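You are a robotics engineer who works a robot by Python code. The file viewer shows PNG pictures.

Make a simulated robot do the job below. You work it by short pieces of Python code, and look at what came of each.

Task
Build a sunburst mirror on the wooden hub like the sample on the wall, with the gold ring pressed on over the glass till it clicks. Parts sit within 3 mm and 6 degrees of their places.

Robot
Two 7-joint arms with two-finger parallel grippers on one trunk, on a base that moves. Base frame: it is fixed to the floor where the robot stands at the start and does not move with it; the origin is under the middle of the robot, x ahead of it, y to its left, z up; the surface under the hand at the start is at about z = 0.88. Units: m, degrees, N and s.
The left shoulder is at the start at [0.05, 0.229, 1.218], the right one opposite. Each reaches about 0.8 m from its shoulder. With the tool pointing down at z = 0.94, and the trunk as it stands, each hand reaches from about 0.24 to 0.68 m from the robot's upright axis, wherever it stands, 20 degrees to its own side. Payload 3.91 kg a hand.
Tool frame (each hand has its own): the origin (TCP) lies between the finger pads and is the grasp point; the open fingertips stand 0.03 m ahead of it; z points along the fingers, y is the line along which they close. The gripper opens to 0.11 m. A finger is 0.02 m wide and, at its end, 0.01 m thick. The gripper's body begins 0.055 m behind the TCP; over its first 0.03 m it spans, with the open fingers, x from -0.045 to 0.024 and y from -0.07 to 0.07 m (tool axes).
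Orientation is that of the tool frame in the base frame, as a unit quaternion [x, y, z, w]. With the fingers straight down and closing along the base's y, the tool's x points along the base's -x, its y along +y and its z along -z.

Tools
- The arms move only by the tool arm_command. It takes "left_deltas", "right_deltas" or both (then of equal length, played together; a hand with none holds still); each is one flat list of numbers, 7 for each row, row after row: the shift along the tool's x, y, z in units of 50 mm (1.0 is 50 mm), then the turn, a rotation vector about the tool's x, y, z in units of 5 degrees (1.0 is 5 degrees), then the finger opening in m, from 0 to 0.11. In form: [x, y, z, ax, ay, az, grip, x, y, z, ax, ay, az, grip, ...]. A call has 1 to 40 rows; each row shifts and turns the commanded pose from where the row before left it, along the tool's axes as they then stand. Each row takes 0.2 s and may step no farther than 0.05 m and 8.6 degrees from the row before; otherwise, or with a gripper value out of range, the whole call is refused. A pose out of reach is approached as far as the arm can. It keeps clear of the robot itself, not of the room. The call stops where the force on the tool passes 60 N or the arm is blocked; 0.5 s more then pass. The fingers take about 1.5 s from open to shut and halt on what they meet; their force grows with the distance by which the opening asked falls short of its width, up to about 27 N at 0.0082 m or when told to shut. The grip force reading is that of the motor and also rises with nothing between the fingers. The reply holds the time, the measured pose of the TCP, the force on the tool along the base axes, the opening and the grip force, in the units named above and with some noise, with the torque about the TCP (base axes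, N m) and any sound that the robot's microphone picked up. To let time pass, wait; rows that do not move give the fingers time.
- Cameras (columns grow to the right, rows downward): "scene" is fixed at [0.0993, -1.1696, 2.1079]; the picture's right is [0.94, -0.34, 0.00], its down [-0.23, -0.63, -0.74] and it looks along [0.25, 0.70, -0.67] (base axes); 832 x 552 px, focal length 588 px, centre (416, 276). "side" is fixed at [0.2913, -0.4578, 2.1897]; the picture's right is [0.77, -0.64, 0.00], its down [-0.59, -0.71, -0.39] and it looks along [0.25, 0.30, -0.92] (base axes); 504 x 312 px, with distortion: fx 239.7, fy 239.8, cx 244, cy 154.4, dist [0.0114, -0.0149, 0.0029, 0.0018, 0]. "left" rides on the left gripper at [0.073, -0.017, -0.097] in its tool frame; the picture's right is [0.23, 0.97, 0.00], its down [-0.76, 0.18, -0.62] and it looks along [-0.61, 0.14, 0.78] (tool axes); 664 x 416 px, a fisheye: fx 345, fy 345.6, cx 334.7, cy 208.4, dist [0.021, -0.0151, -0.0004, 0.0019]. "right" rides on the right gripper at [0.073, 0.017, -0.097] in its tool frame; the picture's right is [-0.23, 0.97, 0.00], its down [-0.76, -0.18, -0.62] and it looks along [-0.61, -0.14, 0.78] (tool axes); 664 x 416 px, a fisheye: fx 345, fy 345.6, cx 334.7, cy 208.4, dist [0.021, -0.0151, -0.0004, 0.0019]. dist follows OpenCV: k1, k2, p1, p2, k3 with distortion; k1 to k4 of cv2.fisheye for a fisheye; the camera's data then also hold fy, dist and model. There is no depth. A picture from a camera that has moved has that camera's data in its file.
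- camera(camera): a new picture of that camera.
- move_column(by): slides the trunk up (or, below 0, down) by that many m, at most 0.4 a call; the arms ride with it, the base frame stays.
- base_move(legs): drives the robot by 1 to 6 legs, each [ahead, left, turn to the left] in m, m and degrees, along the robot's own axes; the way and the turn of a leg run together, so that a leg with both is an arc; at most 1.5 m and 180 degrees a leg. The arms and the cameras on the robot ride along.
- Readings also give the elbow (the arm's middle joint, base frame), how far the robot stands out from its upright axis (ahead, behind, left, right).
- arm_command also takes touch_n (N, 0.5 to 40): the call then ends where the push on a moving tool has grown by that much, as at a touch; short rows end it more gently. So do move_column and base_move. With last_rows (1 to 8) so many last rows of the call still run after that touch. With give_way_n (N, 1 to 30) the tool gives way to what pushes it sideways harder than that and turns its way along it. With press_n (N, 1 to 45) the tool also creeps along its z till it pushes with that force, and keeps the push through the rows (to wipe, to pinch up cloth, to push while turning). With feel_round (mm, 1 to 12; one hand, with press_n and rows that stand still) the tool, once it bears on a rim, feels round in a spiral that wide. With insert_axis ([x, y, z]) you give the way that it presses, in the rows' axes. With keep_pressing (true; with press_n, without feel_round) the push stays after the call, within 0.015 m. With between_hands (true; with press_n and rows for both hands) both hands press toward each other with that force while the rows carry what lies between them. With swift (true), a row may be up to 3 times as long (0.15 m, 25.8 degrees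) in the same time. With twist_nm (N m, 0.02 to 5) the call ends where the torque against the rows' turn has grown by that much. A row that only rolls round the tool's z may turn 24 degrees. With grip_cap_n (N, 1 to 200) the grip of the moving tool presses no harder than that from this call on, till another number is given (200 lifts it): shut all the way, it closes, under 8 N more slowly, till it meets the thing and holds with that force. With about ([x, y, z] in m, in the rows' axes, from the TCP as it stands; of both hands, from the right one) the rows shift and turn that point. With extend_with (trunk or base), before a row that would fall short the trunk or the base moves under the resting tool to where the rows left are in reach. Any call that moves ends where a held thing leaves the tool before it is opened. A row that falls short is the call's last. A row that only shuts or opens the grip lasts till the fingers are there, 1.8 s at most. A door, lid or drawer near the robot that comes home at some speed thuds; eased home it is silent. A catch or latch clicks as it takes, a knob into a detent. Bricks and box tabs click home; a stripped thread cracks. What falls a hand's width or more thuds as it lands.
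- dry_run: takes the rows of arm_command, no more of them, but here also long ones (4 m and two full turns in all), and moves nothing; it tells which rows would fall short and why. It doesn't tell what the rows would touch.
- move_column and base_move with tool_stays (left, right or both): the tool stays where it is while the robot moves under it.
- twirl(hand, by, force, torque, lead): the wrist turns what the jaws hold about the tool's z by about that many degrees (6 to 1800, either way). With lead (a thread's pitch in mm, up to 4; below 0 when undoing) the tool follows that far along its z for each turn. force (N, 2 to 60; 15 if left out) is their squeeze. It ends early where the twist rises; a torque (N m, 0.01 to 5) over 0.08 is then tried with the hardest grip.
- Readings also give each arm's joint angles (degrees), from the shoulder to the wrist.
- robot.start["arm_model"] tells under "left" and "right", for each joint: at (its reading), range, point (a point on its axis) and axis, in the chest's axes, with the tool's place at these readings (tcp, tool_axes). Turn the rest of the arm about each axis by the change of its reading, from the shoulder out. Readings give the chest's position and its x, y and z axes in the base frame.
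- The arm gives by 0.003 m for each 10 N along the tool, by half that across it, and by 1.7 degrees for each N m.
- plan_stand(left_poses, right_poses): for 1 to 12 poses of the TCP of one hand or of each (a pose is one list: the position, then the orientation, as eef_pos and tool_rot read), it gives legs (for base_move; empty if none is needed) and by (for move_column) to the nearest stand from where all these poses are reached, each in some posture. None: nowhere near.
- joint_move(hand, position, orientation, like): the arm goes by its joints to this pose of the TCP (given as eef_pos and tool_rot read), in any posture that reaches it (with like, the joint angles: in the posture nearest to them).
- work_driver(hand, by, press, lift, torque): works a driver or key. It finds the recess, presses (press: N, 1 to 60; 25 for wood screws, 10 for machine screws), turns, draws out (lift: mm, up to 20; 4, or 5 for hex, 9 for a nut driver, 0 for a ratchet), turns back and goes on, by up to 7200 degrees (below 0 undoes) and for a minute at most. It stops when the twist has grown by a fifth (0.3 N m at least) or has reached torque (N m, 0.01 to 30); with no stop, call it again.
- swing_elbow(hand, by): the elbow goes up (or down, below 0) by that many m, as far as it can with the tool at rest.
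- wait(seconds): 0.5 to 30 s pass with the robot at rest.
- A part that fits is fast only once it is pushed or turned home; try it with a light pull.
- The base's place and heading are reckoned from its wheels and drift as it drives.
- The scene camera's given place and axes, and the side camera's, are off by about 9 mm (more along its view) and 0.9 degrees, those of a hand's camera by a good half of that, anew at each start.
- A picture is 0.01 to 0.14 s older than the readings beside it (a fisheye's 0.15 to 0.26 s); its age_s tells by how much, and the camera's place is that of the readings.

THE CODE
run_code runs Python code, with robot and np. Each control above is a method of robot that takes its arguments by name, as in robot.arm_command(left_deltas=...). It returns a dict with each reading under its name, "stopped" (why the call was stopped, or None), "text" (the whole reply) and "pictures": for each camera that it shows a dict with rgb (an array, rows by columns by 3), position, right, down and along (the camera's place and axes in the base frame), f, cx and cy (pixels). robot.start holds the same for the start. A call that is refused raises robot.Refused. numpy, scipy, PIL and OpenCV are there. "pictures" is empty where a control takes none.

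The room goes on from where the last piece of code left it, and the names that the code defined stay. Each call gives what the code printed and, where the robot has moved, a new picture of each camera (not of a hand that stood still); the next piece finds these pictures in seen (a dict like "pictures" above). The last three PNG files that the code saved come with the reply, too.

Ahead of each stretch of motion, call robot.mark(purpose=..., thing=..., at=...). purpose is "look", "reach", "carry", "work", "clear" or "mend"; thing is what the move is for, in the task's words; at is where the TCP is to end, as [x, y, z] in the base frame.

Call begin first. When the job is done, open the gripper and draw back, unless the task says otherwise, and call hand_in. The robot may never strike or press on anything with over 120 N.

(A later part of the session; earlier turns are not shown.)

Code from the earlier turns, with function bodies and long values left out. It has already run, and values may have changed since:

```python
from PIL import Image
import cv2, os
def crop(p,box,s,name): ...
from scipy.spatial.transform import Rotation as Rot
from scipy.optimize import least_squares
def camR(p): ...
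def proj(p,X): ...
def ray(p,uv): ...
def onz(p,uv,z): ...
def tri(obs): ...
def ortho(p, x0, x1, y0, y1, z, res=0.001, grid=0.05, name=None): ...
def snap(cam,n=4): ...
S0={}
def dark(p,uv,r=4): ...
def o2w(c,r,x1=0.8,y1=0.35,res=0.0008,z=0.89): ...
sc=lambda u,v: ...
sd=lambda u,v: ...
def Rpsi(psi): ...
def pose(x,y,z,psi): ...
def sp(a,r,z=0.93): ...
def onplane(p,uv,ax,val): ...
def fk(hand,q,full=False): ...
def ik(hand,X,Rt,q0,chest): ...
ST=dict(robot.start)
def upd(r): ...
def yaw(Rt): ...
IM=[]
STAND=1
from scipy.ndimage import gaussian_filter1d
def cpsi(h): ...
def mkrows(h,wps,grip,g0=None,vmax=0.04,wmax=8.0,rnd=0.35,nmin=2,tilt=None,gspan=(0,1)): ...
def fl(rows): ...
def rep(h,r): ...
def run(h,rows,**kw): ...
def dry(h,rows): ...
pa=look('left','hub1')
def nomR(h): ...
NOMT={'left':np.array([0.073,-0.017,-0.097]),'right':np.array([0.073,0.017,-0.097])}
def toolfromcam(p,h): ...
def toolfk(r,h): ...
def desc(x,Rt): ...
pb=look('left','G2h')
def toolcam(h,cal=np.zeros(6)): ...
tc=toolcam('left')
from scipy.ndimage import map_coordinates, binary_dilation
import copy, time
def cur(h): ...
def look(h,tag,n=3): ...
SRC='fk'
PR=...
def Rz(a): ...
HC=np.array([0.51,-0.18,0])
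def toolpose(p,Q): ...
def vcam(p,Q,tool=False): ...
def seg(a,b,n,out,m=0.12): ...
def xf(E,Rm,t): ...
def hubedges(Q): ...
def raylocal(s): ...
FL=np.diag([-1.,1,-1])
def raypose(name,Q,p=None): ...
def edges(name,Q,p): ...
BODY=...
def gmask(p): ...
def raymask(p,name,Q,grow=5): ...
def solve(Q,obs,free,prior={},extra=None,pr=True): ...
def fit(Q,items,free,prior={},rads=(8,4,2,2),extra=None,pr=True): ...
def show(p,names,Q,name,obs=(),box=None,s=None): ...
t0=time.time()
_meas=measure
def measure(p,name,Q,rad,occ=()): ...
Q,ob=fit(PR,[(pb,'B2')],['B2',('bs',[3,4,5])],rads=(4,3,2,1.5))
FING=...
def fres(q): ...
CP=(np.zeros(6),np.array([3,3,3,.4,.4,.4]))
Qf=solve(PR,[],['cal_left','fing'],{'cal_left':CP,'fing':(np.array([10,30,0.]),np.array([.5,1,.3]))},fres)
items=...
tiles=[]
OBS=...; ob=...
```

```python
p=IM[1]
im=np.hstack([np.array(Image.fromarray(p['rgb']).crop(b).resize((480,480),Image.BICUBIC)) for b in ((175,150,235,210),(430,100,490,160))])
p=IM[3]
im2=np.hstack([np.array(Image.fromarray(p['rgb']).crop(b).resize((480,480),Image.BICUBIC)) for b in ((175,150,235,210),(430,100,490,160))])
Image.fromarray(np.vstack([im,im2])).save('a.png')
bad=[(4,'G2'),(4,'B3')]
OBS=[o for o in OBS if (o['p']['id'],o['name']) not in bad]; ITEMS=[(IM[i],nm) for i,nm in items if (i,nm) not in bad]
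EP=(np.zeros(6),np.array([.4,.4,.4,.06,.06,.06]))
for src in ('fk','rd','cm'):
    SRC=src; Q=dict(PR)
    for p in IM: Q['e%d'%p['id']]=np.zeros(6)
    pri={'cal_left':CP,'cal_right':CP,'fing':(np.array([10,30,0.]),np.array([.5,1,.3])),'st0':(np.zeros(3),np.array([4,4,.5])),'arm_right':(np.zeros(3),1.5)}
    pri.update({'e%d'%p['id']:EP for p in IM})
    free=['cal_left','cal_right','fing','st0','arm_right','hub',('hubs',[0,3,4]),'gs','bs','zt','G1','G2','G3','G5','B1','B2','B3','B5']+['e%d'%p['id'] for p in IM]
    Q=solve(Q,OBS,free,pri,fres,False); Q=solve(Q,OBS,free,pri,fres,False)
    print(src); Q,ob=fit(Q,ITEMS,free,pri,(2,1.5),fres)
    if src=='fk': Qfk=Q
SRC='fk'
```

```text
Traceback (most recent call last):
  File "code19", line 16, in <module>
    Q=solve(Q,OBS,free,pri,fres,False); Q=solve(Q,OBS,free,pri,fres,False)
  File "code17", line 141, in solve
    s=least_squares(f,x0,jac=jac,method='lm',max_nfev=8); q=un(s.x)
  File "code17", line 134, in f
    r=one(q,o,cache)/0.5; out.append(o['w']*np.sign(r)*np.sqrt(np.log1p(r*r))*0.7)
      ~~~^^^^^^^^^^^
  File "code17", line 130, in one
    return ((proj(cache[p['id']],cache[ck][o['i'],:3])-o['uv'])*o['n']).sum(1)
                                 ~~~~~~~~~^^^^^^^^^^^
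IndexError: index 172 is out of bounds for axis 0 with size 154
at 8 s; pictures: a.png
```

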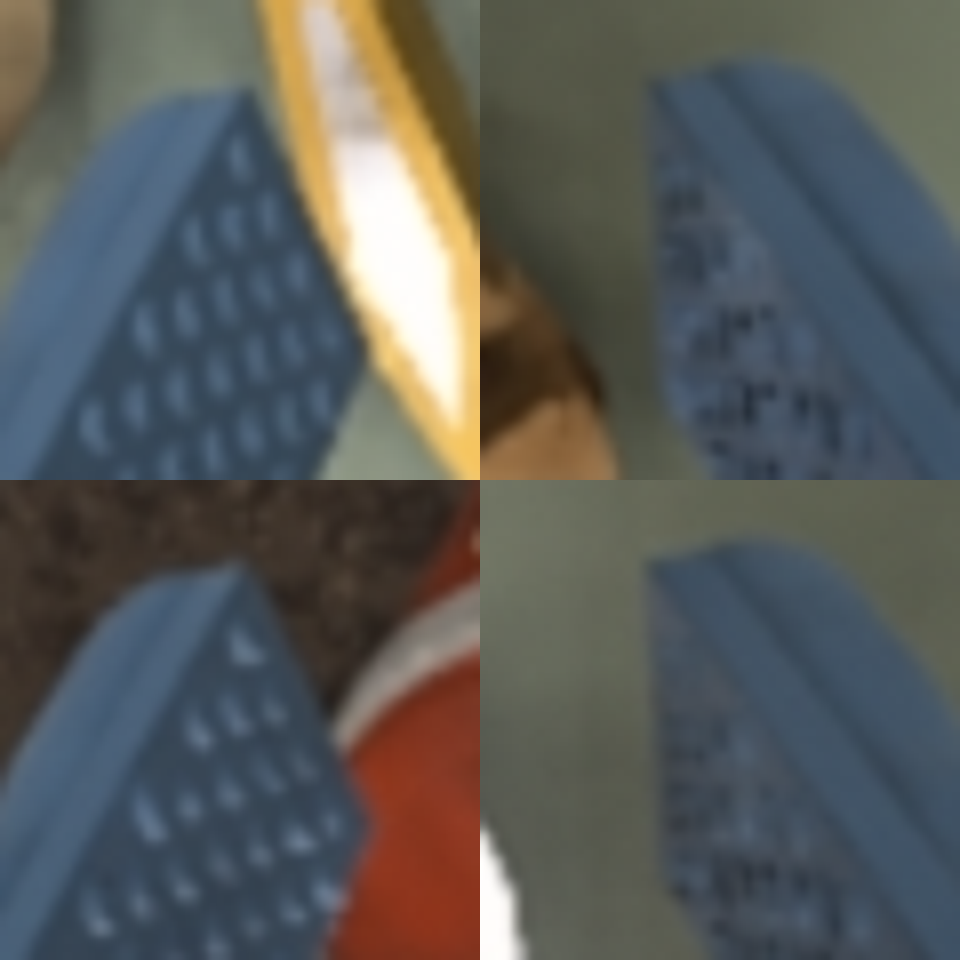

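```python
a=lambda u,v:(u/8+175-.5,v/8+150-.5); b=lambda u,v:((u-480)/8+430-.5,v/8+100-.5)
FING['right']=[(0.11,-1,1,a(247,84)),(0.11,-1,-1,a(375,350)),(0.11,1,1,b(645,82)),(0.11,1,-1,b(665,405))]
SP={'gs':(PR['gs'].copy(),2.),'bs':(PR['bs'].copy(),2.)}
for src in ('fk','rd','cm'):
    SRC=src; Q=dict(PR)
    Q.update(G1=np.array([373,19,-4.6]),G3=np.array([404,-398,-7.2]),B1=np.array([399,232,-104.]),B3=np.array([567,-401,-10.6]),B5=np.array([344,-566,-34.7]),G5=np.array([489,-508,-99.7]))
    for p in IM: Q['e%d'%p['id']]=np.zeros(6)
    pri={'cal_left':CP,'cal_right':CP,'fing':(np.array([10,30,0.]),np.array([.5,1,.3])),'st0':(np.zeros(3),np.array([4,4,.5])),'arm_right':(np.zeros(3),1.5),**SP}
    pri.update({'e%d'%p['id']:EP for p in IM})
    free=['cal_left','cal_right','fing','st0','arm_right','hub',('hubs',[0,3,4]),'gs','bs','zt','G1','G2','G3','G5','B1','B2','B3','B5']+['e%d'%p['id'] for p in IM]
    # plain least squares first: shrink the normals so the robust loss stays in its quadratic part
    for k in (0.03,0.2):
        O2=[dict(o,n=o['n']*k,w=o['w']/k) for o in OBS]; Q=solve(Q,O2,free,pri,fres,False)
    print(src); Q,ob=fit(Q,ITEMS,free,pri,(2,1.5),fres)
    if src=='fk': Qfk=Q
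SRC='fk'
```

```text
fk
  cal_left [-4.06  4.06  4.91  0.6   0.13 -0.07] +- [0.38 0.19 1.04 0.05 0.08 0.07]
  cal_right [-1.21  2.81 -5.12  0.06 -0.06 -0.49] +- [0.44 0.28 1.05 0.07 0.11 0.08]
  fing [ 9.73 30.02  0.61] +- [0.1  0.91 0.21]
  st0 [-1.54 -4.2  -0.24] +- [0.53 0.54 0.06]
  arm_right [ 1.03 -0.35  0.23] +- [0.74 0.69 0.64]
  hub [ 511.77 -184.56  908.02   13.29] +- [0.53 0.28 1.2  0.08]
  hubs [  8.07  32.5   55.    58.53   2.77  46.   -10.  ] +- [0.03 0.12 0.13]
  gs [ 12.04   8.2   17.9   75.23  14.29 120.71   3.16   2.35  17.    10.49] +- [0.22 0.06 1.06 0.51 0.09 0.33 0.14 0.09 0.31 0.55]
  bs [11.9   7.96 18.26 48.82 10.98 79.8   2.49  2.42 17.48 11.62] +- [0.3  0.13 1.44 0.67 0.15 1.25 0.4  0.11 0.6  0.72]
  zt [908.05] +- [1.17]
  G1 [374.08  15.33  -4.74] +- [0.48 0.42 0.14]
  G2 [580.68  36.56   2.33] +- [0.54 0.36 0.11]
  G3 [ 406.02 -395.43   -6.73] +- [0.62 0.55 0.15]
  G5 [ 488.83 -507.96  -99.06] +- [0.83 1.19 0.31]
  B1 [ 400.19  220.78 -104.66] +- [0.61 0.67 0.37]
  B2 [ 663.73  160.45 -139.13] +- [0.69 0.59 0.2 ]
  B3 [ 566.88 -398.89  -10.77] +- [0.8  0.6  0.38]
  B5 [ 347.83 -564.8   -34.92] +- [0.76 0.87 0.24]
  e0 [ 0.08  0.12  0.31  0.01 -0.02  0.02] +- [0.37 0.37 0.33 0.05 0.05 0.05]
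  e1 [-0.09 -0.16  0.16  0.02  0.01 -0.02] +- [0.37 0.37 0.36 0.05 0.06 0.05]
  e2 [ 0.15  0.75  0.66 -0.01 -0.02  0.07] +- [0.31 0.31 0.29 0.04 0.05 0.04]
  e3 [ 0.17  0.14 -0.14 -0.01 -0.01  0.02] +- [0.37 0.37 0.37 0.05 0.05 0.05]
  e4 [-0.43 -0.69 -0.66  0.02  0.04 -0.05] +- [0.27 0.25 0.27 0.05 0.05 0.05]
  e5 [ 0.16 -0.1  -0.31 -0.02  0.    0.  ] +- [0.35 0.34 0.3  0.06 0.06 0.06]
  res [(0, 'hub', 239, 0.13), (1, 'hub', 240, 0.17), (2, 'hub', 240, 0.17), (3, 'hub', 240, 0.18), (4, 'hub', 233, 0.22), (0, 'G2', 76, 0.08), (2, 'G2', 112, 0.18), (5, 'G2', 71, 0.11), (0, 'G1', 46, 0.07), (1, 'G1', 128, 0.11), (2, 'G1', 134, 0.1), (4, 'G1', 69, 0.14), (1, 'G3', 122, 0.24), (2, 'G3', 62, 0.13), (4, 'G3', 134, 0.08), (0, 'B2', 96, 0.09), (5, 'B2', 68, 0.18), (2, 'B2', 91, 0.17), (0, 'B1', 64, 0.1), (2, 'B1', 61, 0.1), (2, 'B3', 96, 0.12), (1, 'B3', 69, 0.18), (2, 'G5', 98, 0.19), (1, 'B5', 94, 0.08), (2, 'B5', 96, 0.1), (3, 'B5', 96, 0.16)] cost 146.0
rd
  cal_left [-4.22  4.18  5.04  0.58  0.16  0.05] +- [0.38 0.19 1.04 0.05 0.08 0.07]
  cal_right [-1.5   2.79 -5.17  0.06  0.05 -0.5 ] +- [0.44 0.28 1.05 0.07 0.11 0.08]
  fing [ 9.72 30.02  0.56] +- [0.1  0.91 0.21]
  st0 [ 0.16 -4.43 -0.36] +- [0.53 0.54 0.06]
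  arm_right [ 1.28  0.26 -0.2 ] +- [0.74 0.69 0.64]
  hub [ 512.38 -184.48  907.44   13.15] +- [0.53 0.28 1.2  0.08]
  hubs [  8.06  32.5   55.    58.47   2.78  46.   -10.  ] +- [0.03 0.12 0.13]
  gs [ 12.07   8.2   17.95  75.13  14.28 120.56   3.16   2.34  16.98  10.51] +- [0.22 0.06 1.06 0.51 0.09 0.34 0.14 0.09 0.32 0.56]
  bs [11.84  7.93 18.22 48.72 10.94 81.    2.08  2.42 17.57 11.69] +- [0.29 0.13 1.44 0.67 0.15 1.67 0.5  0.11 0.6  0.72]
  zt [907.49] +- [1.17]
  G1 [375.39  15.64  -4.91] +- [0.49 0.42 0.14]
  G2 [581.91  36.24   2.21] +- [0.54 0.36 0.11]
  G3 [ 406.25 -394.85   -6.89] +- [0.62 0.55 0.15]
  G5 [ 488.71 -507.16  -99.22] +- [0.83 1.19 0.31]
  B1 [ 401.97  221.06 -104.86] +- [0.61 0.67 0.37]
  B2 [ 665.08  159.8  -139.27] +- [0.69 0.59 0.2 ]
  B3 [ 566.83 -398.55  -10.86] +- [0.8  0.6  0.38]
  B5 [ 347.87 -563.89  -34.99] +- [0.76 0.87 0.24]
  e0 [ 0.34  0.45  0.08  0.05 -0.04  0.03] +- [0.37 0.37 0.33 0.05 0.05 0.05]
  e1 [-0.34 -0.5  -0.18 -0.08  0.05 -0.01] +- [0.37 0.37 0.36 0.05 0.06 0.05]
  e2 [-0.34 -0.1   0.63 -0.11  0.02  0.04] +- [0.31 0.31 0.29 0.04 0.05 0.04]
  e3 [ 0.43  0.52  0.16  0.08 -0.08  0.02] +- [0.37 0.37 0.37 0.05 0.05 0.05]
  e4 [ 0.   -0.56 -0.52  0.08  0.03 -0.07] +- [0.27 0.25 0.27 0.05 0.05 0.05]
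  e5 [-0.06  0.23 -0.16 -0.    0.01  0.  ] +- [0.35 0.34 0.3  0.06 0.06 0.05]
  res [(0, 'hub', 239, 0.13), (1, 'hub', 240, 0.17), (2, 'hub', 240, 0.16), (3, 'hub', 240, 0.18), (4, 'hub', 233, 0.21), (0, 'G2', 76, 0.1), (2, 'G2', 112, 0.18), (5, 'G2', 71, 0.11), (0, 'G1', 46, 0.06), (1, 'G1', 128, 0.12), (2, 'G1', 134, 0.11), (4, 'G1', 70, 0.15), (1, 'G3', 122, 0.25), (2, 'G3', 62, 0.15), (4, 'G3', 134, 0.08), (0, 'B2', 96, 0.08), (5, 'B2', 69, 0.16), (2, 'B2', 91, 0.15), (0, 'B1', 64, 0.1), (2, 'B1', 61, 0.1), (2, 'B3', 96, 0.12), (1, 'B3', 69, 0.19), (2, 'G5', 98, 0.18), (1, 'B5', 94, 0.07), (2, 'B5', 96, 0.1), (3, 'B5', 96, 0.16)] cost 151.4
cm
  cal_left [-4.19  3.87  4.91  0.55  0.17 -0.13] +- [0.38 0.19 1.04 0.05 0.08 0.07]
  cal_right [-1.15  2.8  -5.05  0.07 -0.09 -0.51] +- [0.44 0.28 1.05 0.07 0.11 0.08]
  fing [ 9.73 30.02  0.6 ] +- [0.1  0.91 0.21]
  st0 [ 0.6  -4.32 -0.27] +- [0.53 0.54 0.06]
  arm_right [ 0.22 -2.33  0.74] +- [0.74 0.69 0.64]
  hub [ 513.62 -185.03  908.58   13.32] +- [0.53 0.28 1.2  0.08]
  hubs [  8.08  32.5   55.    58.61   2.78  46.   -10.  ] +- [0.03 0.12 0.13]
  gs [ 12.09   8.21  17.92  75.23  14.3  120.78   3.16   2.34  17.04  10.52] +- [0.22 0.06 1.06 0.51 0.09 0.33 0.14 0.09 0.31 0.56]
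  bs [11.89  7.96 18.32 48.86 10.97 79.34  2.61  2.42 17.51 11.62] +- [0.3  0.13 1.44 0.67 0.16 1.02 0.34 0.11 0.59 0.72]
  zt [908.82] +- [1.17]
  G1 [375.68  15.12  -4.75] +- [0.48 0.42 0.14]
  G2 [582.45  36.37   2.39] +- [0.54 0.36 0.11]
  G3 [ 407.77 -396.18   -6.64] +- [0.62 0.55 0.15]
  G5 [ 490.75 -508.56  -99.05] +- [0.83 1.19 0.31]
  B1 [ 401.69  220.96 -104.67] +- [0.61 0.67 0.37]
  B2 [ 665.52  160.45 -139.1 ] +- [0.69 0.59 0.2 ]
  B3 [ 568.67 -399.41  -10.68] +- [0.8  0.6  0.38]
  B5 [ 349.58 -565.64  -34.87] +- [0.76 0.87 0.24]
  e0 [ 0.08 -0.03  0.53 -0.03 -0.03  0.01] +- [0.37 0.37 0.33 0.05 0.05 0.05]
  e1 [-0.08 -0.02  0.13  0.06  0.01 -0.01] +- [0.37 0.37 0.36 0.05 0.06 0.05]
  e2 [-0.34  1.2   0.04  0.06  0.    0.07] +- [0.31 0.31 0.29 0.04 0.05 0.04]
  e3 [ 0.09 -0.15 -0.08 -0.05  0.    0.02] +- [0.37 0.37 0.37 0.05 0.05 0.05]
  e4 [ 0.15 -0.79 -0.34 -0.    0.01 -0.04] +- [0.27 0.25 0.27 0.05 0.05 0.05]
  e5 [ 0.13 -0.17 -0.26 -0.02  0.    0.  ] +- [0.35 0.34 0.3  0.06 0.06 0.05]
  res [(0, 'hub', 239, 0.13), (1, 'hub', 240, 0.18), (2, 'hub', 240, 0.16), (3, 'hub', 240, 0.17), (4, 'hub', 233, 0.21), (0, 'G2', 76, 0.09), (2, 'G2', 112, 0.17), (5, 'G2', 71, 0.12), (0, 'G1', 46, 0.07), (1, 'G1', 128, 0.11), (2, 'G1', 134, 0.1), (4, 'G1', 69, 0.14), (1, 'G3', 122, 0.25), (2, 'G3', 63, 0.13), (4, 'G3', 134, 0.07), (0, 'B2', 96, 0.09), (5, 'B2', 68, 0.16), (2, 'B2', 91, 0.15), (0, 'B1', 64, 0.07), (2, 'B1', 61, 0.14), (2, 'B3', 96, 0.13), (1, 'B3', 70, 0.2), (2, 'G5', 98, 0.19), (1, 'B5', 94, 0.08), (2, 'B5', 96, 0.09), (3, 'B5', 96, 0.16)] cost 148.6
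at 8 s; pictures: none, as the robot has not moved
```

```python
PR=Qfk
# mat far edge in views 0,2,5: fit a line at height z
def matpts(p,z=0.886):
    v=vcam(p,PR); ys=np.arange(-0.5,0.24,0.01); X=np.c_[0.7025+ys*0.083,ys,np.full(len(ys),z)]
    uv=proj(v,X); o=proj(v,X+[1e-3,0,0])-uv; o/=np.linalg.norm(o,axis=1)[:,None]
    f=p['rgb'].astype(np.float32); ch=np.log(f[...,0]+5)-np.log(f[...,1]+5); s=np.arange(-14,14,.25); M=cv2.dilate(gmask(p).astype(np.uint8),np.ones((15,15),np.uint8)); out=[]
    for u,n in zip(uv,o):
        if not(15<u[0]<650 and 15<u[1]<400) or M[int(u[1]),int(u[0])]: continue
        q=u+s[:,None]*n; g=gaussian_filter1d(map_coordinates(ch,q[:,::-1].T,order=1),4,order=1); j=g.argmax()
        if 8<j<len(s)-8: out.append(q[j])
    return v,np.array(out)
MP=[matpts(IM[i]) for i in (0,2,4,5)]
def f(x): return np.concatenate([(lambda X:(X[:,0]-x[0]-x[1]*X[:,1])*1000)(onz(v,u,x[2])) for v,u in MP if len(u)>1])
s=least_squares(f,[0.70,0.083,0.886],loss='cauchy',f_scale=0.7); print(s.x,np.median(np.abs(s.fun)),[len(u) for v,u in MP])
crop(IM[4],(0,0,140,190),6,'a.png'); crop(IM[4],(540,0,664,190),6,'b.png'); crop(IM[3],(560,75,655,180),9,'c.png')
```

```text
[0.7044 0.0812 0.8874] 0.3148717672664587 [48, 56, 18, 26]
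at 8 s; pictures: a.png, b.png, c.png
```

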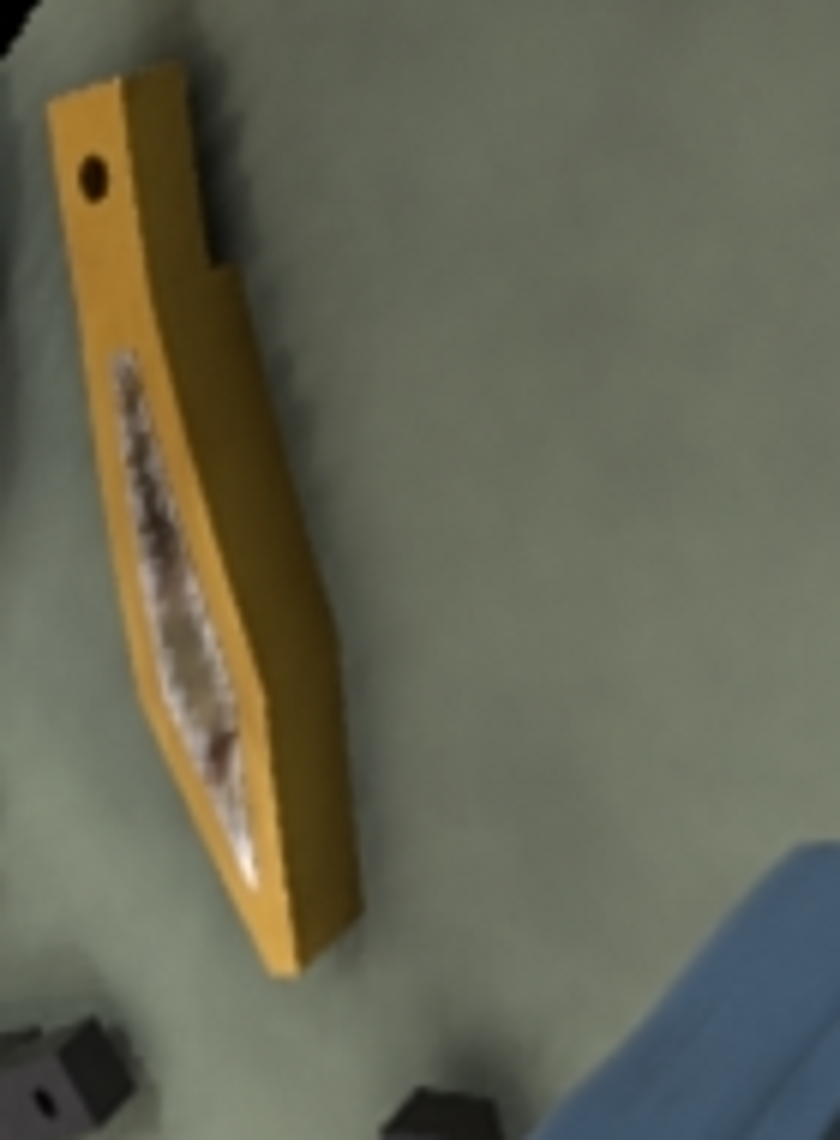

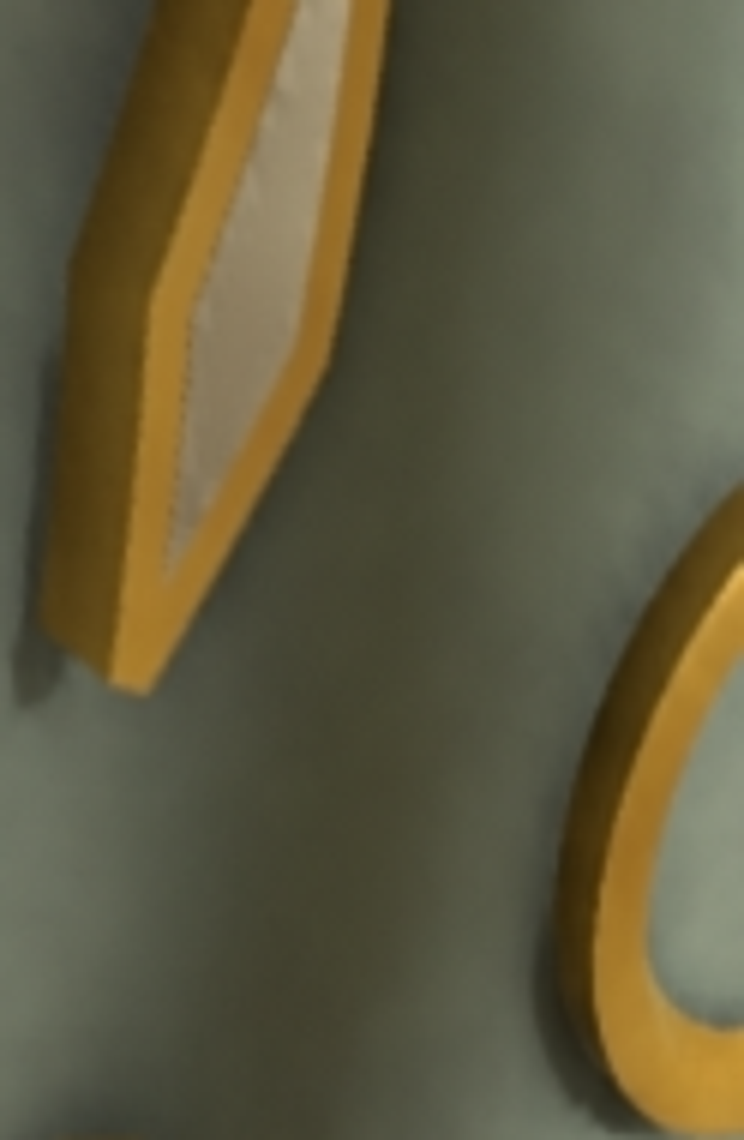

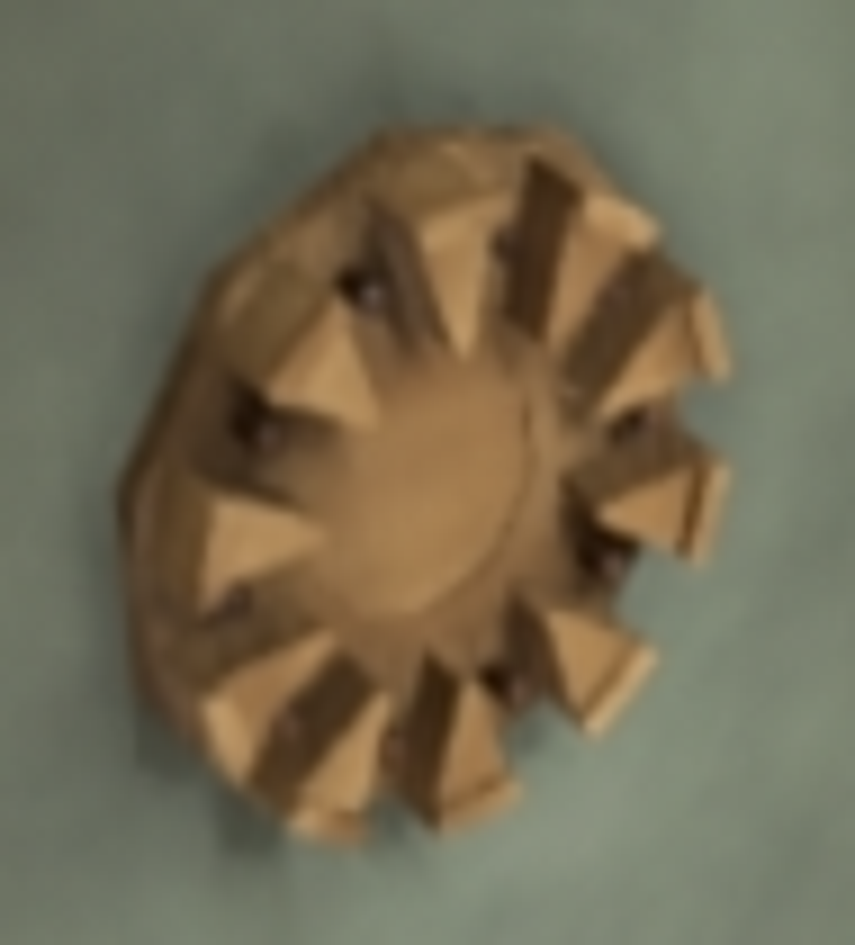

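```python
pins=np.array([(363,165),(545,168),(683,280),(718,437),(657,568),(523,635),(372,625),(246,547),(186,408),(224,260)])/4+[180,20]-.5
v=vcam(IM[4],PR); hb=PR['hub']
def f(x):
    an=np.radians(hb[3]+180-36*np.arange(10)); return (proj(v,np.c_[hb[0]+x[0]*np.cos(an),hb[1]+x[0]*np.sin(an),np.full(10,hb[2]+x[1])]/1000)-pins).ravel()
s=least_squares(f,[44,-4]); print('pin r,z',s.x,np.abs(s.fun).max())
def offs(p,Q):
    x,Rm=toolpose(p,Q); return x-p['fk'][0],(yaw(Rot.from_matrix(Rm))-yaw(p['fk'][1])+180)%360-180
def near(a,ref): return ref+(a-ref+180)%360-180
GD={'G':0.050,'B':0.040}; ZG=0.9240
def grasp_pose(nm,Q,p=None,ref=0):
    x,y,a=Q[nm][:3]; d=GD[nm[0]]; X=np.array([x/1000+d*np.cos(np.radians(a)),y/1000+d*np.sin(np.radians(a)),ZG])
    if p is not None:
        o,oa=offs(p,Q); X[:2]-=o[:2]; a=a-oa
    return np.r_[X,near(a,ref)]
g=grasp_pose('G2',PR,IM[5]); print(g)
robot.mark(purpose='reach',thing='gold ray at the far left',at=[float(v) for v in g[:3]])
rows=mkrows('left',[(g[0],g[1],0.95,g[3]),g],0.044,g0=0.054,vmax=0.02)
run('left',rows)
pc=look('left','G2pre'); Q=dict(PR); Q['e%d'%pc['id']]=np.zeros(6)
Q,ob=fit(Q,[(pc,'G2')],['e%d'%pc['id']],{'e%d'%pc['id']:(np.zeros(6),np.array([2,2,2,.2,.2,.5]))}); show(pc,['G2'],Q,'a.png',ob);
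```

```text
pin r,z [45.1031 -5.553 ] 0.8488089984382157
[0.6305 0.0387 0.924  2.331 ]
left t 9.0 pos [0.6312 0.0377 0.9238] psi 2.49 tiltxy [ 0.05 -0.05] F [-0.2, -0.2, -0.4] T [0.02, -0.03, 0.0] w 0.0447 ff 0.1 q [85.1, 50.5, -102.3, 69.0, -87.1, 73.8, -139.0] chest [-0.0089, -0.1365, 1.2185]  
   extra {"left joints allow a turn about the tool's z of": [30.0, -310.0]}
  e6 [-1.75  0.95  1.92 -0.03 -0.09 -0.02] +- [0.2  0.09 0.33 0.2  0.19 0.08]
  res [(6, 'G2', 85, 0.21)] cost 7.7
at 9 s; pictures: scene, left, side, a.png
```

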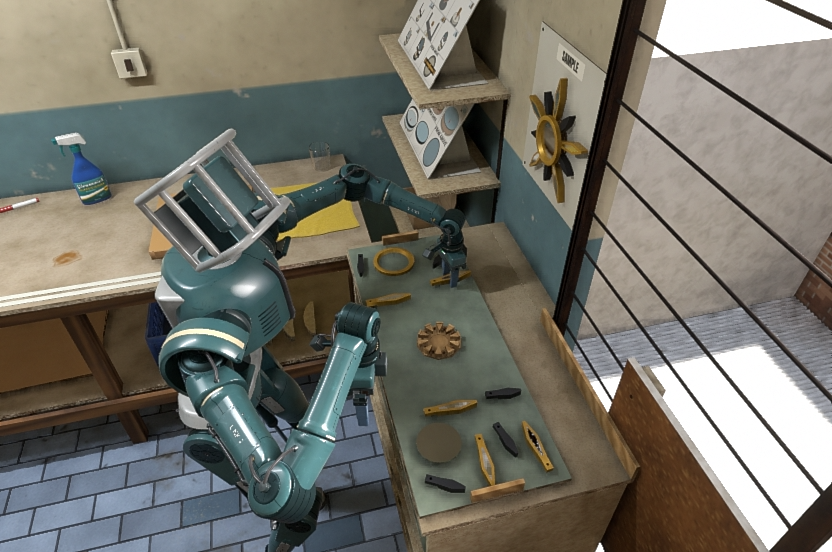

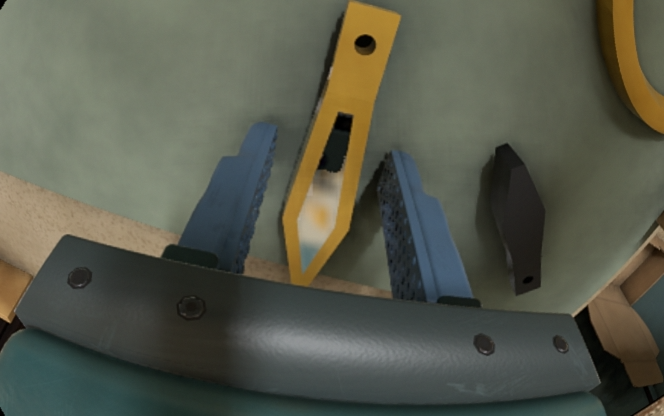

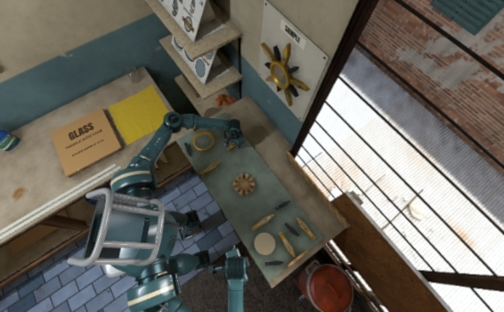

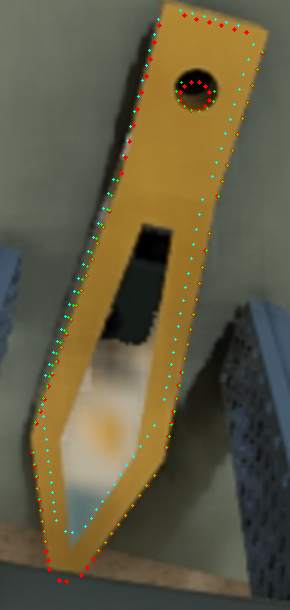

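```python
r=run('left',[[0,0,0,0,0,0,0.0]],grip_cap_n=20)
pd_=look('left','G2closed')
Q=dict(PR); Q['hG2']=np.array([-50.,0,-16,0,0,0])
Q,ob=fit(Q,[(pd_,'hG2')],['hG2','gs'],{'hG2':(Q['hG2'].copy(),np.array([5,5,1,3,1,1])),'gs':(PR['gs'],np.array([1,.3,2,1,.3,.5,.3,1,.5,.5]))},rads=(10,6,3,2,1.5)); show(pd_,['hG2'],Q,'a.png',ob,s=3);
print(pc['age_s'],pd_['age_s'])
```

```text
left t 10.5 pos [0.6305 0.0376 0.9251] psi 2.49 tiltxy [ 0.1  -0.09] F [-0.3, -0.4, 0.2] T [0.0, 0.01, -0.01] w 0.0237 ff 16.0 q [85.2, 50.7, -102.2, 69.4, -87.2, 73.9, -138.8] chest [-0.0089, -0.1364, 1.2185]  
   extra {'left_mean force': [0.09, 0.05, 0.19], 'right_mean force': [-0.2, 0.15, 0.2], "left joints allow a turn about the tool's z of": [30.0, -310.0]}
  hG2 [-49.1    0.24 -16.15  -0.16   0.16   0.18] +- [0.19 0.14 0.88 0.12 0.55 0.95]
  gs [ 12.04   8.11  17.74  75.12  14.27 120.71   3.17   3.24  16.99  10.49] +- [1.   0.11 1.19 0.83 0.19 0.49 0.28 0.08 0.5  0.5 ]
  res [(7, 'hG2', 52, 0.07)] cost 1.6
0.194 0.193
at 11 s; pictures: scene, left, side, a.png
```

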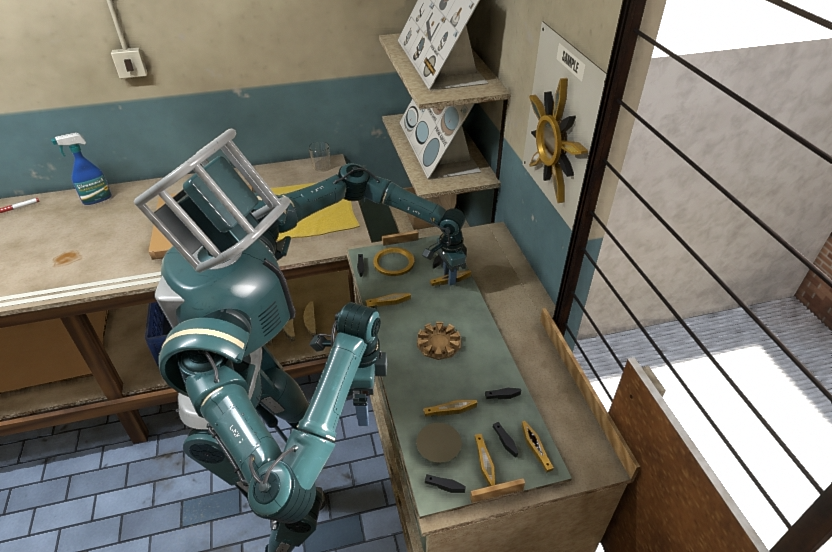

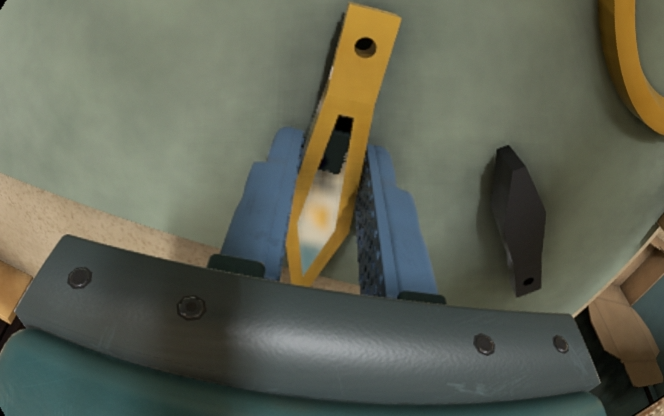

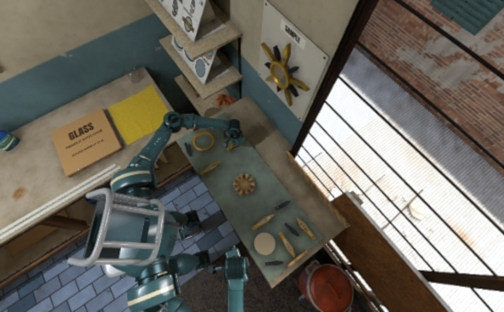

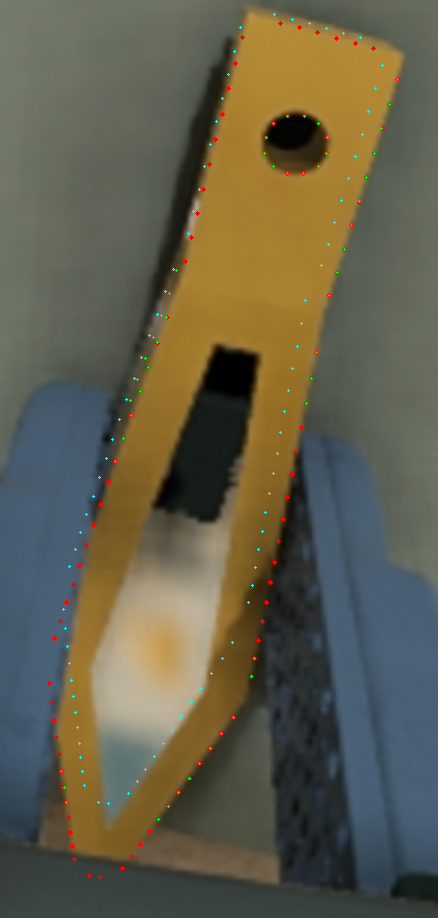

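```python
PR['gs']=Q['gs']; PR['gs'][0]=12.6; PR['bs'][7]=3.2; PR['hG2']=Q['hG2']; RP=45.1
def place_pose(hn,slot,Q,p=None,ref=None):
    hx,hy,hz,a0=Q['hub']; a=a0+36*round((slot-a0)/36); v=Q[hn]
    psi=a-v[3]; X=np.array([hx,hy,0])+Rz(a)@[RP,0,0]-Rz(psi)@[v[0],v[1],0]; X/=1000
    if p is not None:
        o,oa=offs(p,Q); X[:2]-=o[:2]; psi-=oa
    return X[0],X[1],psi
def settle(h):
    r=upd(robot.wait(seconds=0.5)); return r
def rep(h,r):
    p,Rt=cur(h); z=Rt.as_matrix()[:,2]
    print(h,'t',r.get('time_s'),'pos',p,'psi %.2f'%cpsi(h),'tilt',np.round(np.degrees(z[:2]),2),'F',r.get(h+'_mean force',r[h+'_wrist_force']),'T',r[h+'_torque'],'w',r[h+'_gripper_width'],'ff',r[h+'_finger_force'],'q',r[h+'_joint angles'],'chz',r['chest position'][2],'STOP' if r['stopped'] else '',r['stopped'] or '')
    ex={k:v for k,v in r.items() if k not in robot.start and 'allow a turn' not in k and 'mean force' not in k}
    if ex: print('   extra',ex)
ZP=cur('left')[0][2]; p0=cur('left')[0]; ps=cpsi('left')
x,y,psi=place_pose('hG2',49,PR); print(x,y,psi)
robot.mark(purpose='carry',thing='gold ray',at=[float(x),float(y),float(ZP)])
run('left',mkrows('left',[(p0[0],p0[1],ZP+0.045,ps),(x,y,ZP+0.045,psi),(x,y,ZP+0.021,psi)],0.0,vmax=0.035))
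rep('left',settle('left'))
pe=look('left','G2hover')
def hoverfit(p,hn,Q,occ=(),img='a.png'):
    Q=dict(Q); e='e%d'%p['id']; Q[e]=np.zeros(6)
    Q,o1=fit(Q,[(p,hn)],[hn],{hn:(Q[hn].copy(),np.array([1,1,.3,1,.3,.3]))},rads=(3,2,1.5))
    Q,o2=fit(Q,[(p,'hub',(hn,)+tuple(occ))],[e],{e:(np.zeros(6),np.array([2,2,.5,.05,.05,1]))},rads=(7,4,2,2))
    show(p,[hn,'hub'],Q,img,o1+o2,box=(180,0,560,200),s=3); return Q
Q=hoverfit(pe,'hG2',PR); print(place_pose('hG2',49,Q,pe))
```

```text
0.5732905140550593 -0.1132247659783789 49.452251869399355
left t 12.9 pos [ 0.5742 -0.1119  0.9443] psi 49.45 tilt [-0.14 -0.34] F [0.6, -0.1, 0.2] T [0.02, 0.01, -0.02] w 0.0237 ff 16.3 q [88.0, 37.5, -102.6, 78.9, -88.6, 75.9, -69.1] chz 1.2192  
left t 13.4 pos [ 0.574  -0.1115  0.9442] psi 49.47 tilt [0.01 0.22] F [-0.08, -0.15, -0.34] T [-0.02, 0.02, 0.05] w 0.0237 ff 15.8 q [88.1, 37.3, -102.8, 78.9, -88.9, 76.2, -68.8] chz 1.2192  
  hG2 [-49.16   0.22 -16.17  -0.14   0.23   0.21] +- [0.11 0.07 0.26 0.09 0.2  0.29]
  res [(8, 'hG2', 53, 0.1)] cost 1.4
  e8 [ 0.49 -1.28  0.04 -0.    0.    0.12] +- [0.11 0.14 0.25 0.05 0.05 0.14]
  res [(8, 'hub', 47, 0.23)] cost 5.8
(np.float64(0.5728311742920894), np.float64(-0.11188808110449464), np.float64(49.314570393345086))
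at 13 s; pictures: scene, left, side, a.png
```

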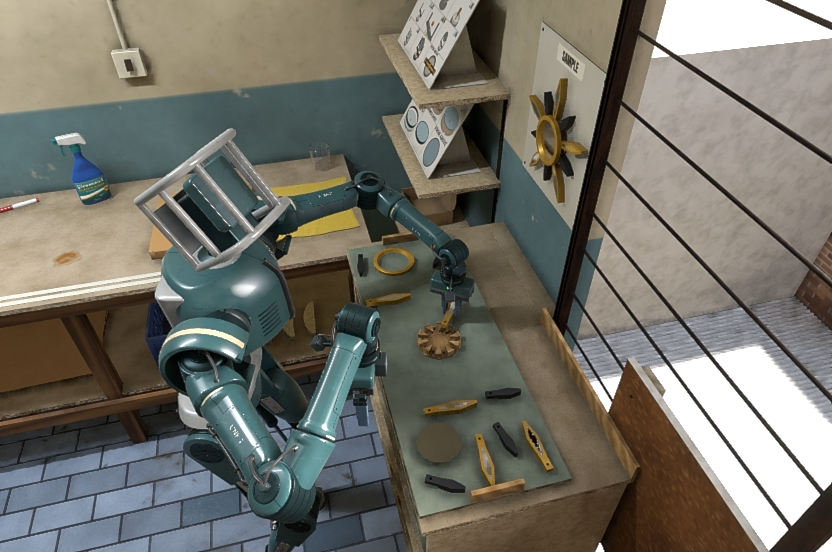

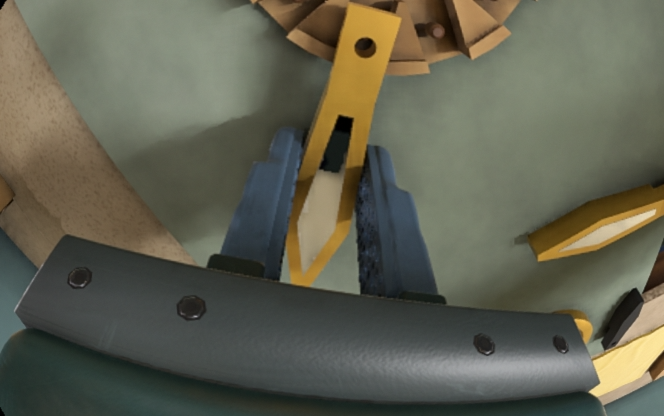

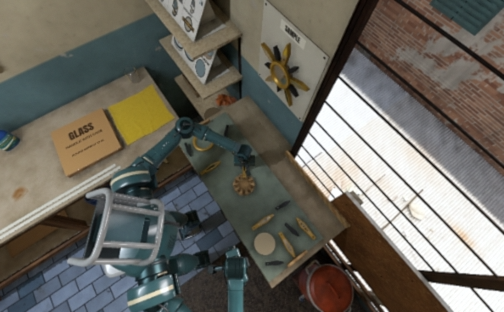

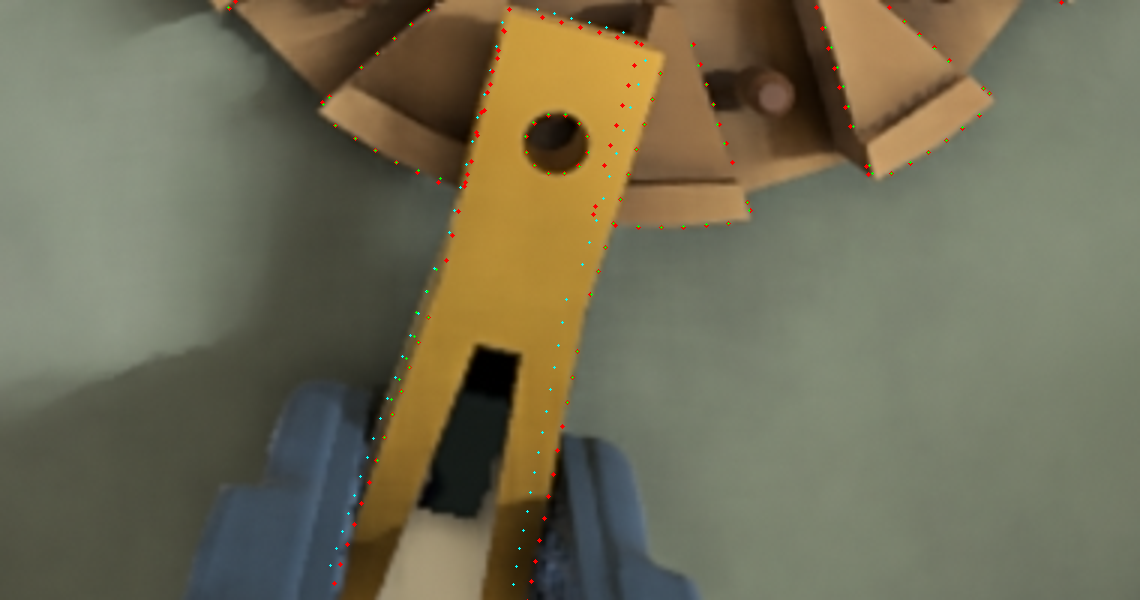

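```python
Q2,ob=fit(Q,[(pe,'hub',('hG2',))],['e8',('hubs',[0,3])],{'e8':(np.zeros(6),np.array([2,2,.5,.05,.05,1])),'hubs':(PR['hubs'],np.array([1,1,1,.15,1,1,1]))},rads=(2,2))
X=onz(vcam(pe,Q2),(772/3+180-.5,97/3-.5),0.9035)*1000-Q2['hub'][:3]; print('pin',np.hypot(*X[:2]),np.degrees(np.arctan2(X[1],X[0])))
PR.update(hubs=Q2['hubs'],hG2=Q2['hG2'],e8=Q2['e8'])
x,y,psi=place_pose('hG2',49,PR,pe); print(x,y,psi)
rows=mkrows('left',[(x,y,ZP+0.016,psi),(x,y,ZP+0.0005,psi)],0.0,vmax=0.004); print(len(rows))
r=run('left',rows,touch_n=4)
rep('left',settle('left'))
pf=look('left','G2in'); Q=hoverfit(pf,'hG2',PR); print(place_pose('hG2',49,Q,pf))
```

```text
e8 [ 0.58 -1.08 -0.28  0.   -0.    0.11] +- [0.12 0.16 0.33 0.05 0.05 0.14]
  hubs [  8.32  32.5   55.    58.58   2.77  46.   -10.  ] +- [0.07 0.13]
  res [(8, 'hub', 46, 0.18)] cost 2.2
pin 45.60841006702807 85.43963406587135
0.5727494664719291 -0.1120927543544371 49.32398768400997
7
left t 15.3 pos [ 0.5727 -0.1127  0.927 ] psi 49.55 tilt [-0.03 -0.38] F [1.6, 0.5, 0.5] T [-0.02, 0.0, 0.06] w 0.0237 ff 15.7 q [86.2, 37.0, -103.0, 78.3, -89.7, 74.1, -68.8] chz 1.2192  
left t 15.8 pos [ 0.5731 -0.1122  0.927 ] psi 49.54 tilt [-0.05 -0.27] F [0.28, -0.12, -0.17] T [0.01, 0.01, -0.02] w 0.0237 ff 15.9 q [86.2, 37.0, -103.0, 78.2, -89.7, 74.2, -68.9] chz 1.2192  
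  hG2 [-48.99   0.28 -16.19  -0.23   0.29   0.23] +- [0.11 0.07 0.26 0.08 0.19 0.3 ]
  res [(9, 'hG2', 53, 0.11)] cost 1.6
  e9 [ 0.22 -0.99 -1.09  0.01 -0.01 -0.14] +- [0.08 0.1  0.17 0.05 0.05 0.11]
  res [(9, 'hub', 58, 0.19)] cost 5.9
(np.float64(0.572980607878588), np.float64(-0.11230776795242665), np.float64(49.66087264201278))
at 16 s; pictures: scene, left, side, a.png
```

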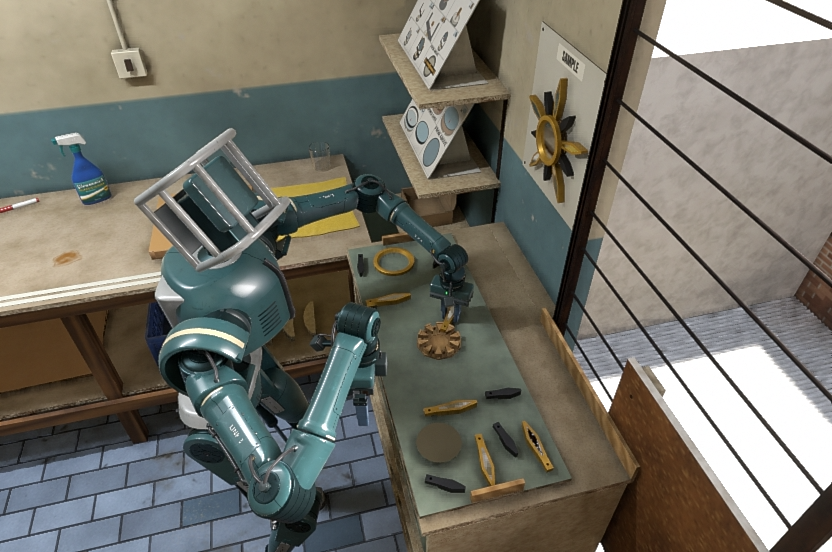

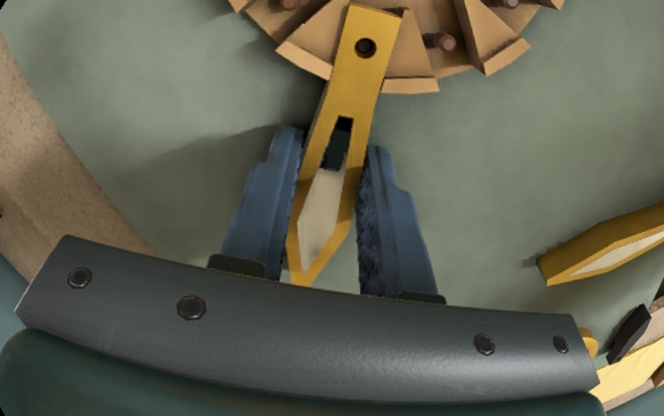

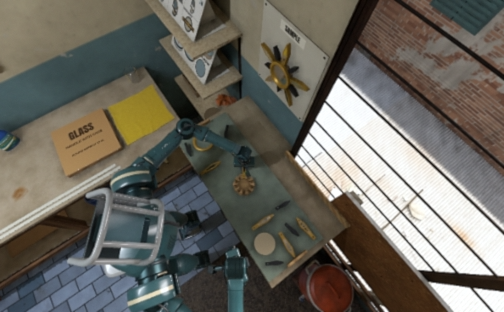

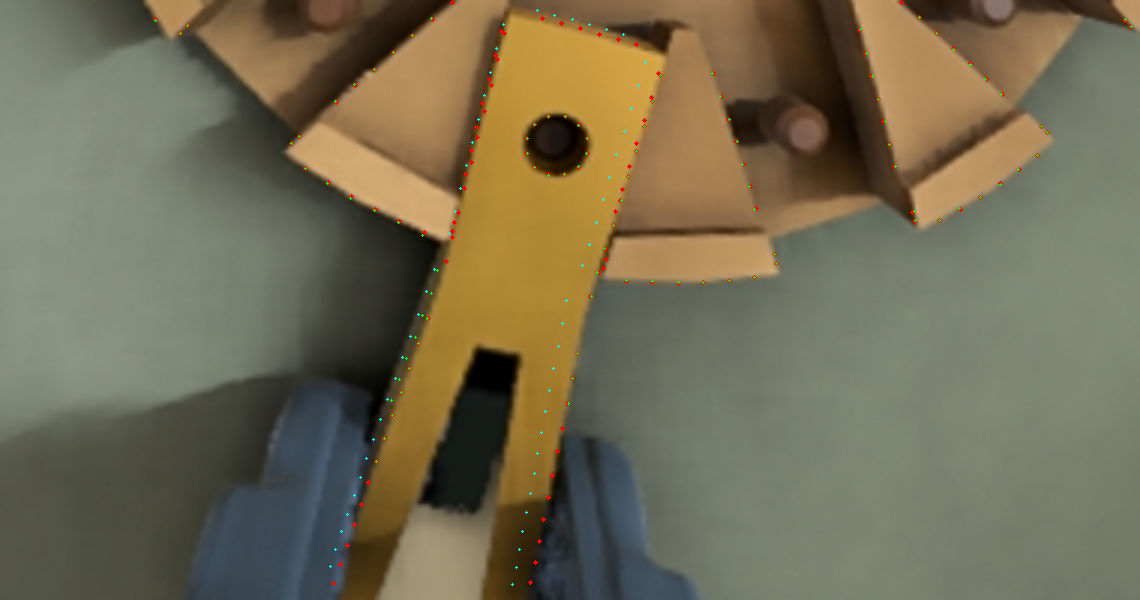

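```python
r=run('left',[[0,0,0.002/0.05,0,0,0,0.0],[0,0,0.0015/0.05,0,0,0,0.0]],touch_n=3)
def release_and_go(h,nm,thing,ref=None,zh=0.975,op=0.036):
    p0=cur(h)[0]; ps=cpsi(h)
    robot.mark(purpose='clear',thing='ray in the hub',at=[float(p0[0]),float(p0[1]),0.965])
    run(h,[[0,0,0,0,0,0,op]])
    pr=look(h,'released')
    g=grasp_pose(nm,PR,None,ps if ref is None else ref); p0=cur(h)[0]
    robot.mark(purpose='reach',thing=thing,at=[float(v) for v in g[:3]])
    rows=mkrows(h,[(p0[0],p0[1],zh-0.005,ps),(g[0],g[1],zh,g[3])],0.05,g0=op,gspan=(0.3,0.6))
    run(h,rows); settle(h)
    return pr,look(h,nm+'h')
def pickfit(p,nm,img='a.png'):
    Q=dict(PR); Q['e%d'%p['id']]=np.zeros(6); e='e%d'%p['id']
    Q,ob=fit(Q,[(p,nm)],[nm,(e,[2])],{nm:(PR[nm].copy(),5.),e:(np.zeros(6),0.7)},rads=(10,6,3,2,1.5)); show(p,[nm],Q,img,ob,s=3); return Q
pr,ph=release_and_go('left','G1','near gold ray')
crop(pr,(180,0,560,200),3,'b.png')
Q=pickfit(ph,'G1'); print(PR['G1'])
```

```text
left t 17.1 pos [ 0.5727 -0.1124  0.9249] psi 49.50 tilt [-0.06 -0.23] F [0.8, 0.1, 1.1] T [0.03, -0.01, 0.0] w 0.0237 ff 16.0 q [86.0, 36.9, -103.1, 78.1, -89.8, 74.0, -68.9] chz 1.2192 STOP stopped in row 2 (left hand): the force on the tool changed by as much as was asked; the commanded pose now lies on the row's line, as far along as the tool got
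   extra {'stopped in row 2 (left hand)': "the force on the tool changed by as much as was asked; the commanded pose now lies on the row's line, as far along as the tool got"}
left t 17.6 pos [ 0.5727 -0.1124  0.9248] psi 49.50 tilt [-0.06 -0.23] F [0.09, 0.09, 0.07] T [-0.02, 0.02, 0.01] w 0.0358 ff 0.1 q [86.0, 36.9, -103.1, 78.1, -89.8, 74.0, -68.9] chz 1.2192  
left t 20.2 pos [0.4249 0.0112 0.9729] psi -4.77 tilt [0.03 0.32] F [0.0, -0.6, 0.3] T [0.0, -0.03, 0.0] w 0.0501 ff 0.0 q [91.7, 70.9, -104.2, 125.2, -97.0, 79.7, -109.8] chz 1.2217  
  G1 [376.36  15.61  -4.83] +- [0.18 0.09 0.08]
  e11 [0.   0.   1.03 0.   0.   0.  ] +- [0.36]
  res [(11, 'G1', 64, 0.1)] cost 3.0
[374.0782  15.3257  -4.7387]
at 21 s; pictures: scene, left, side, b.png, a.png
```

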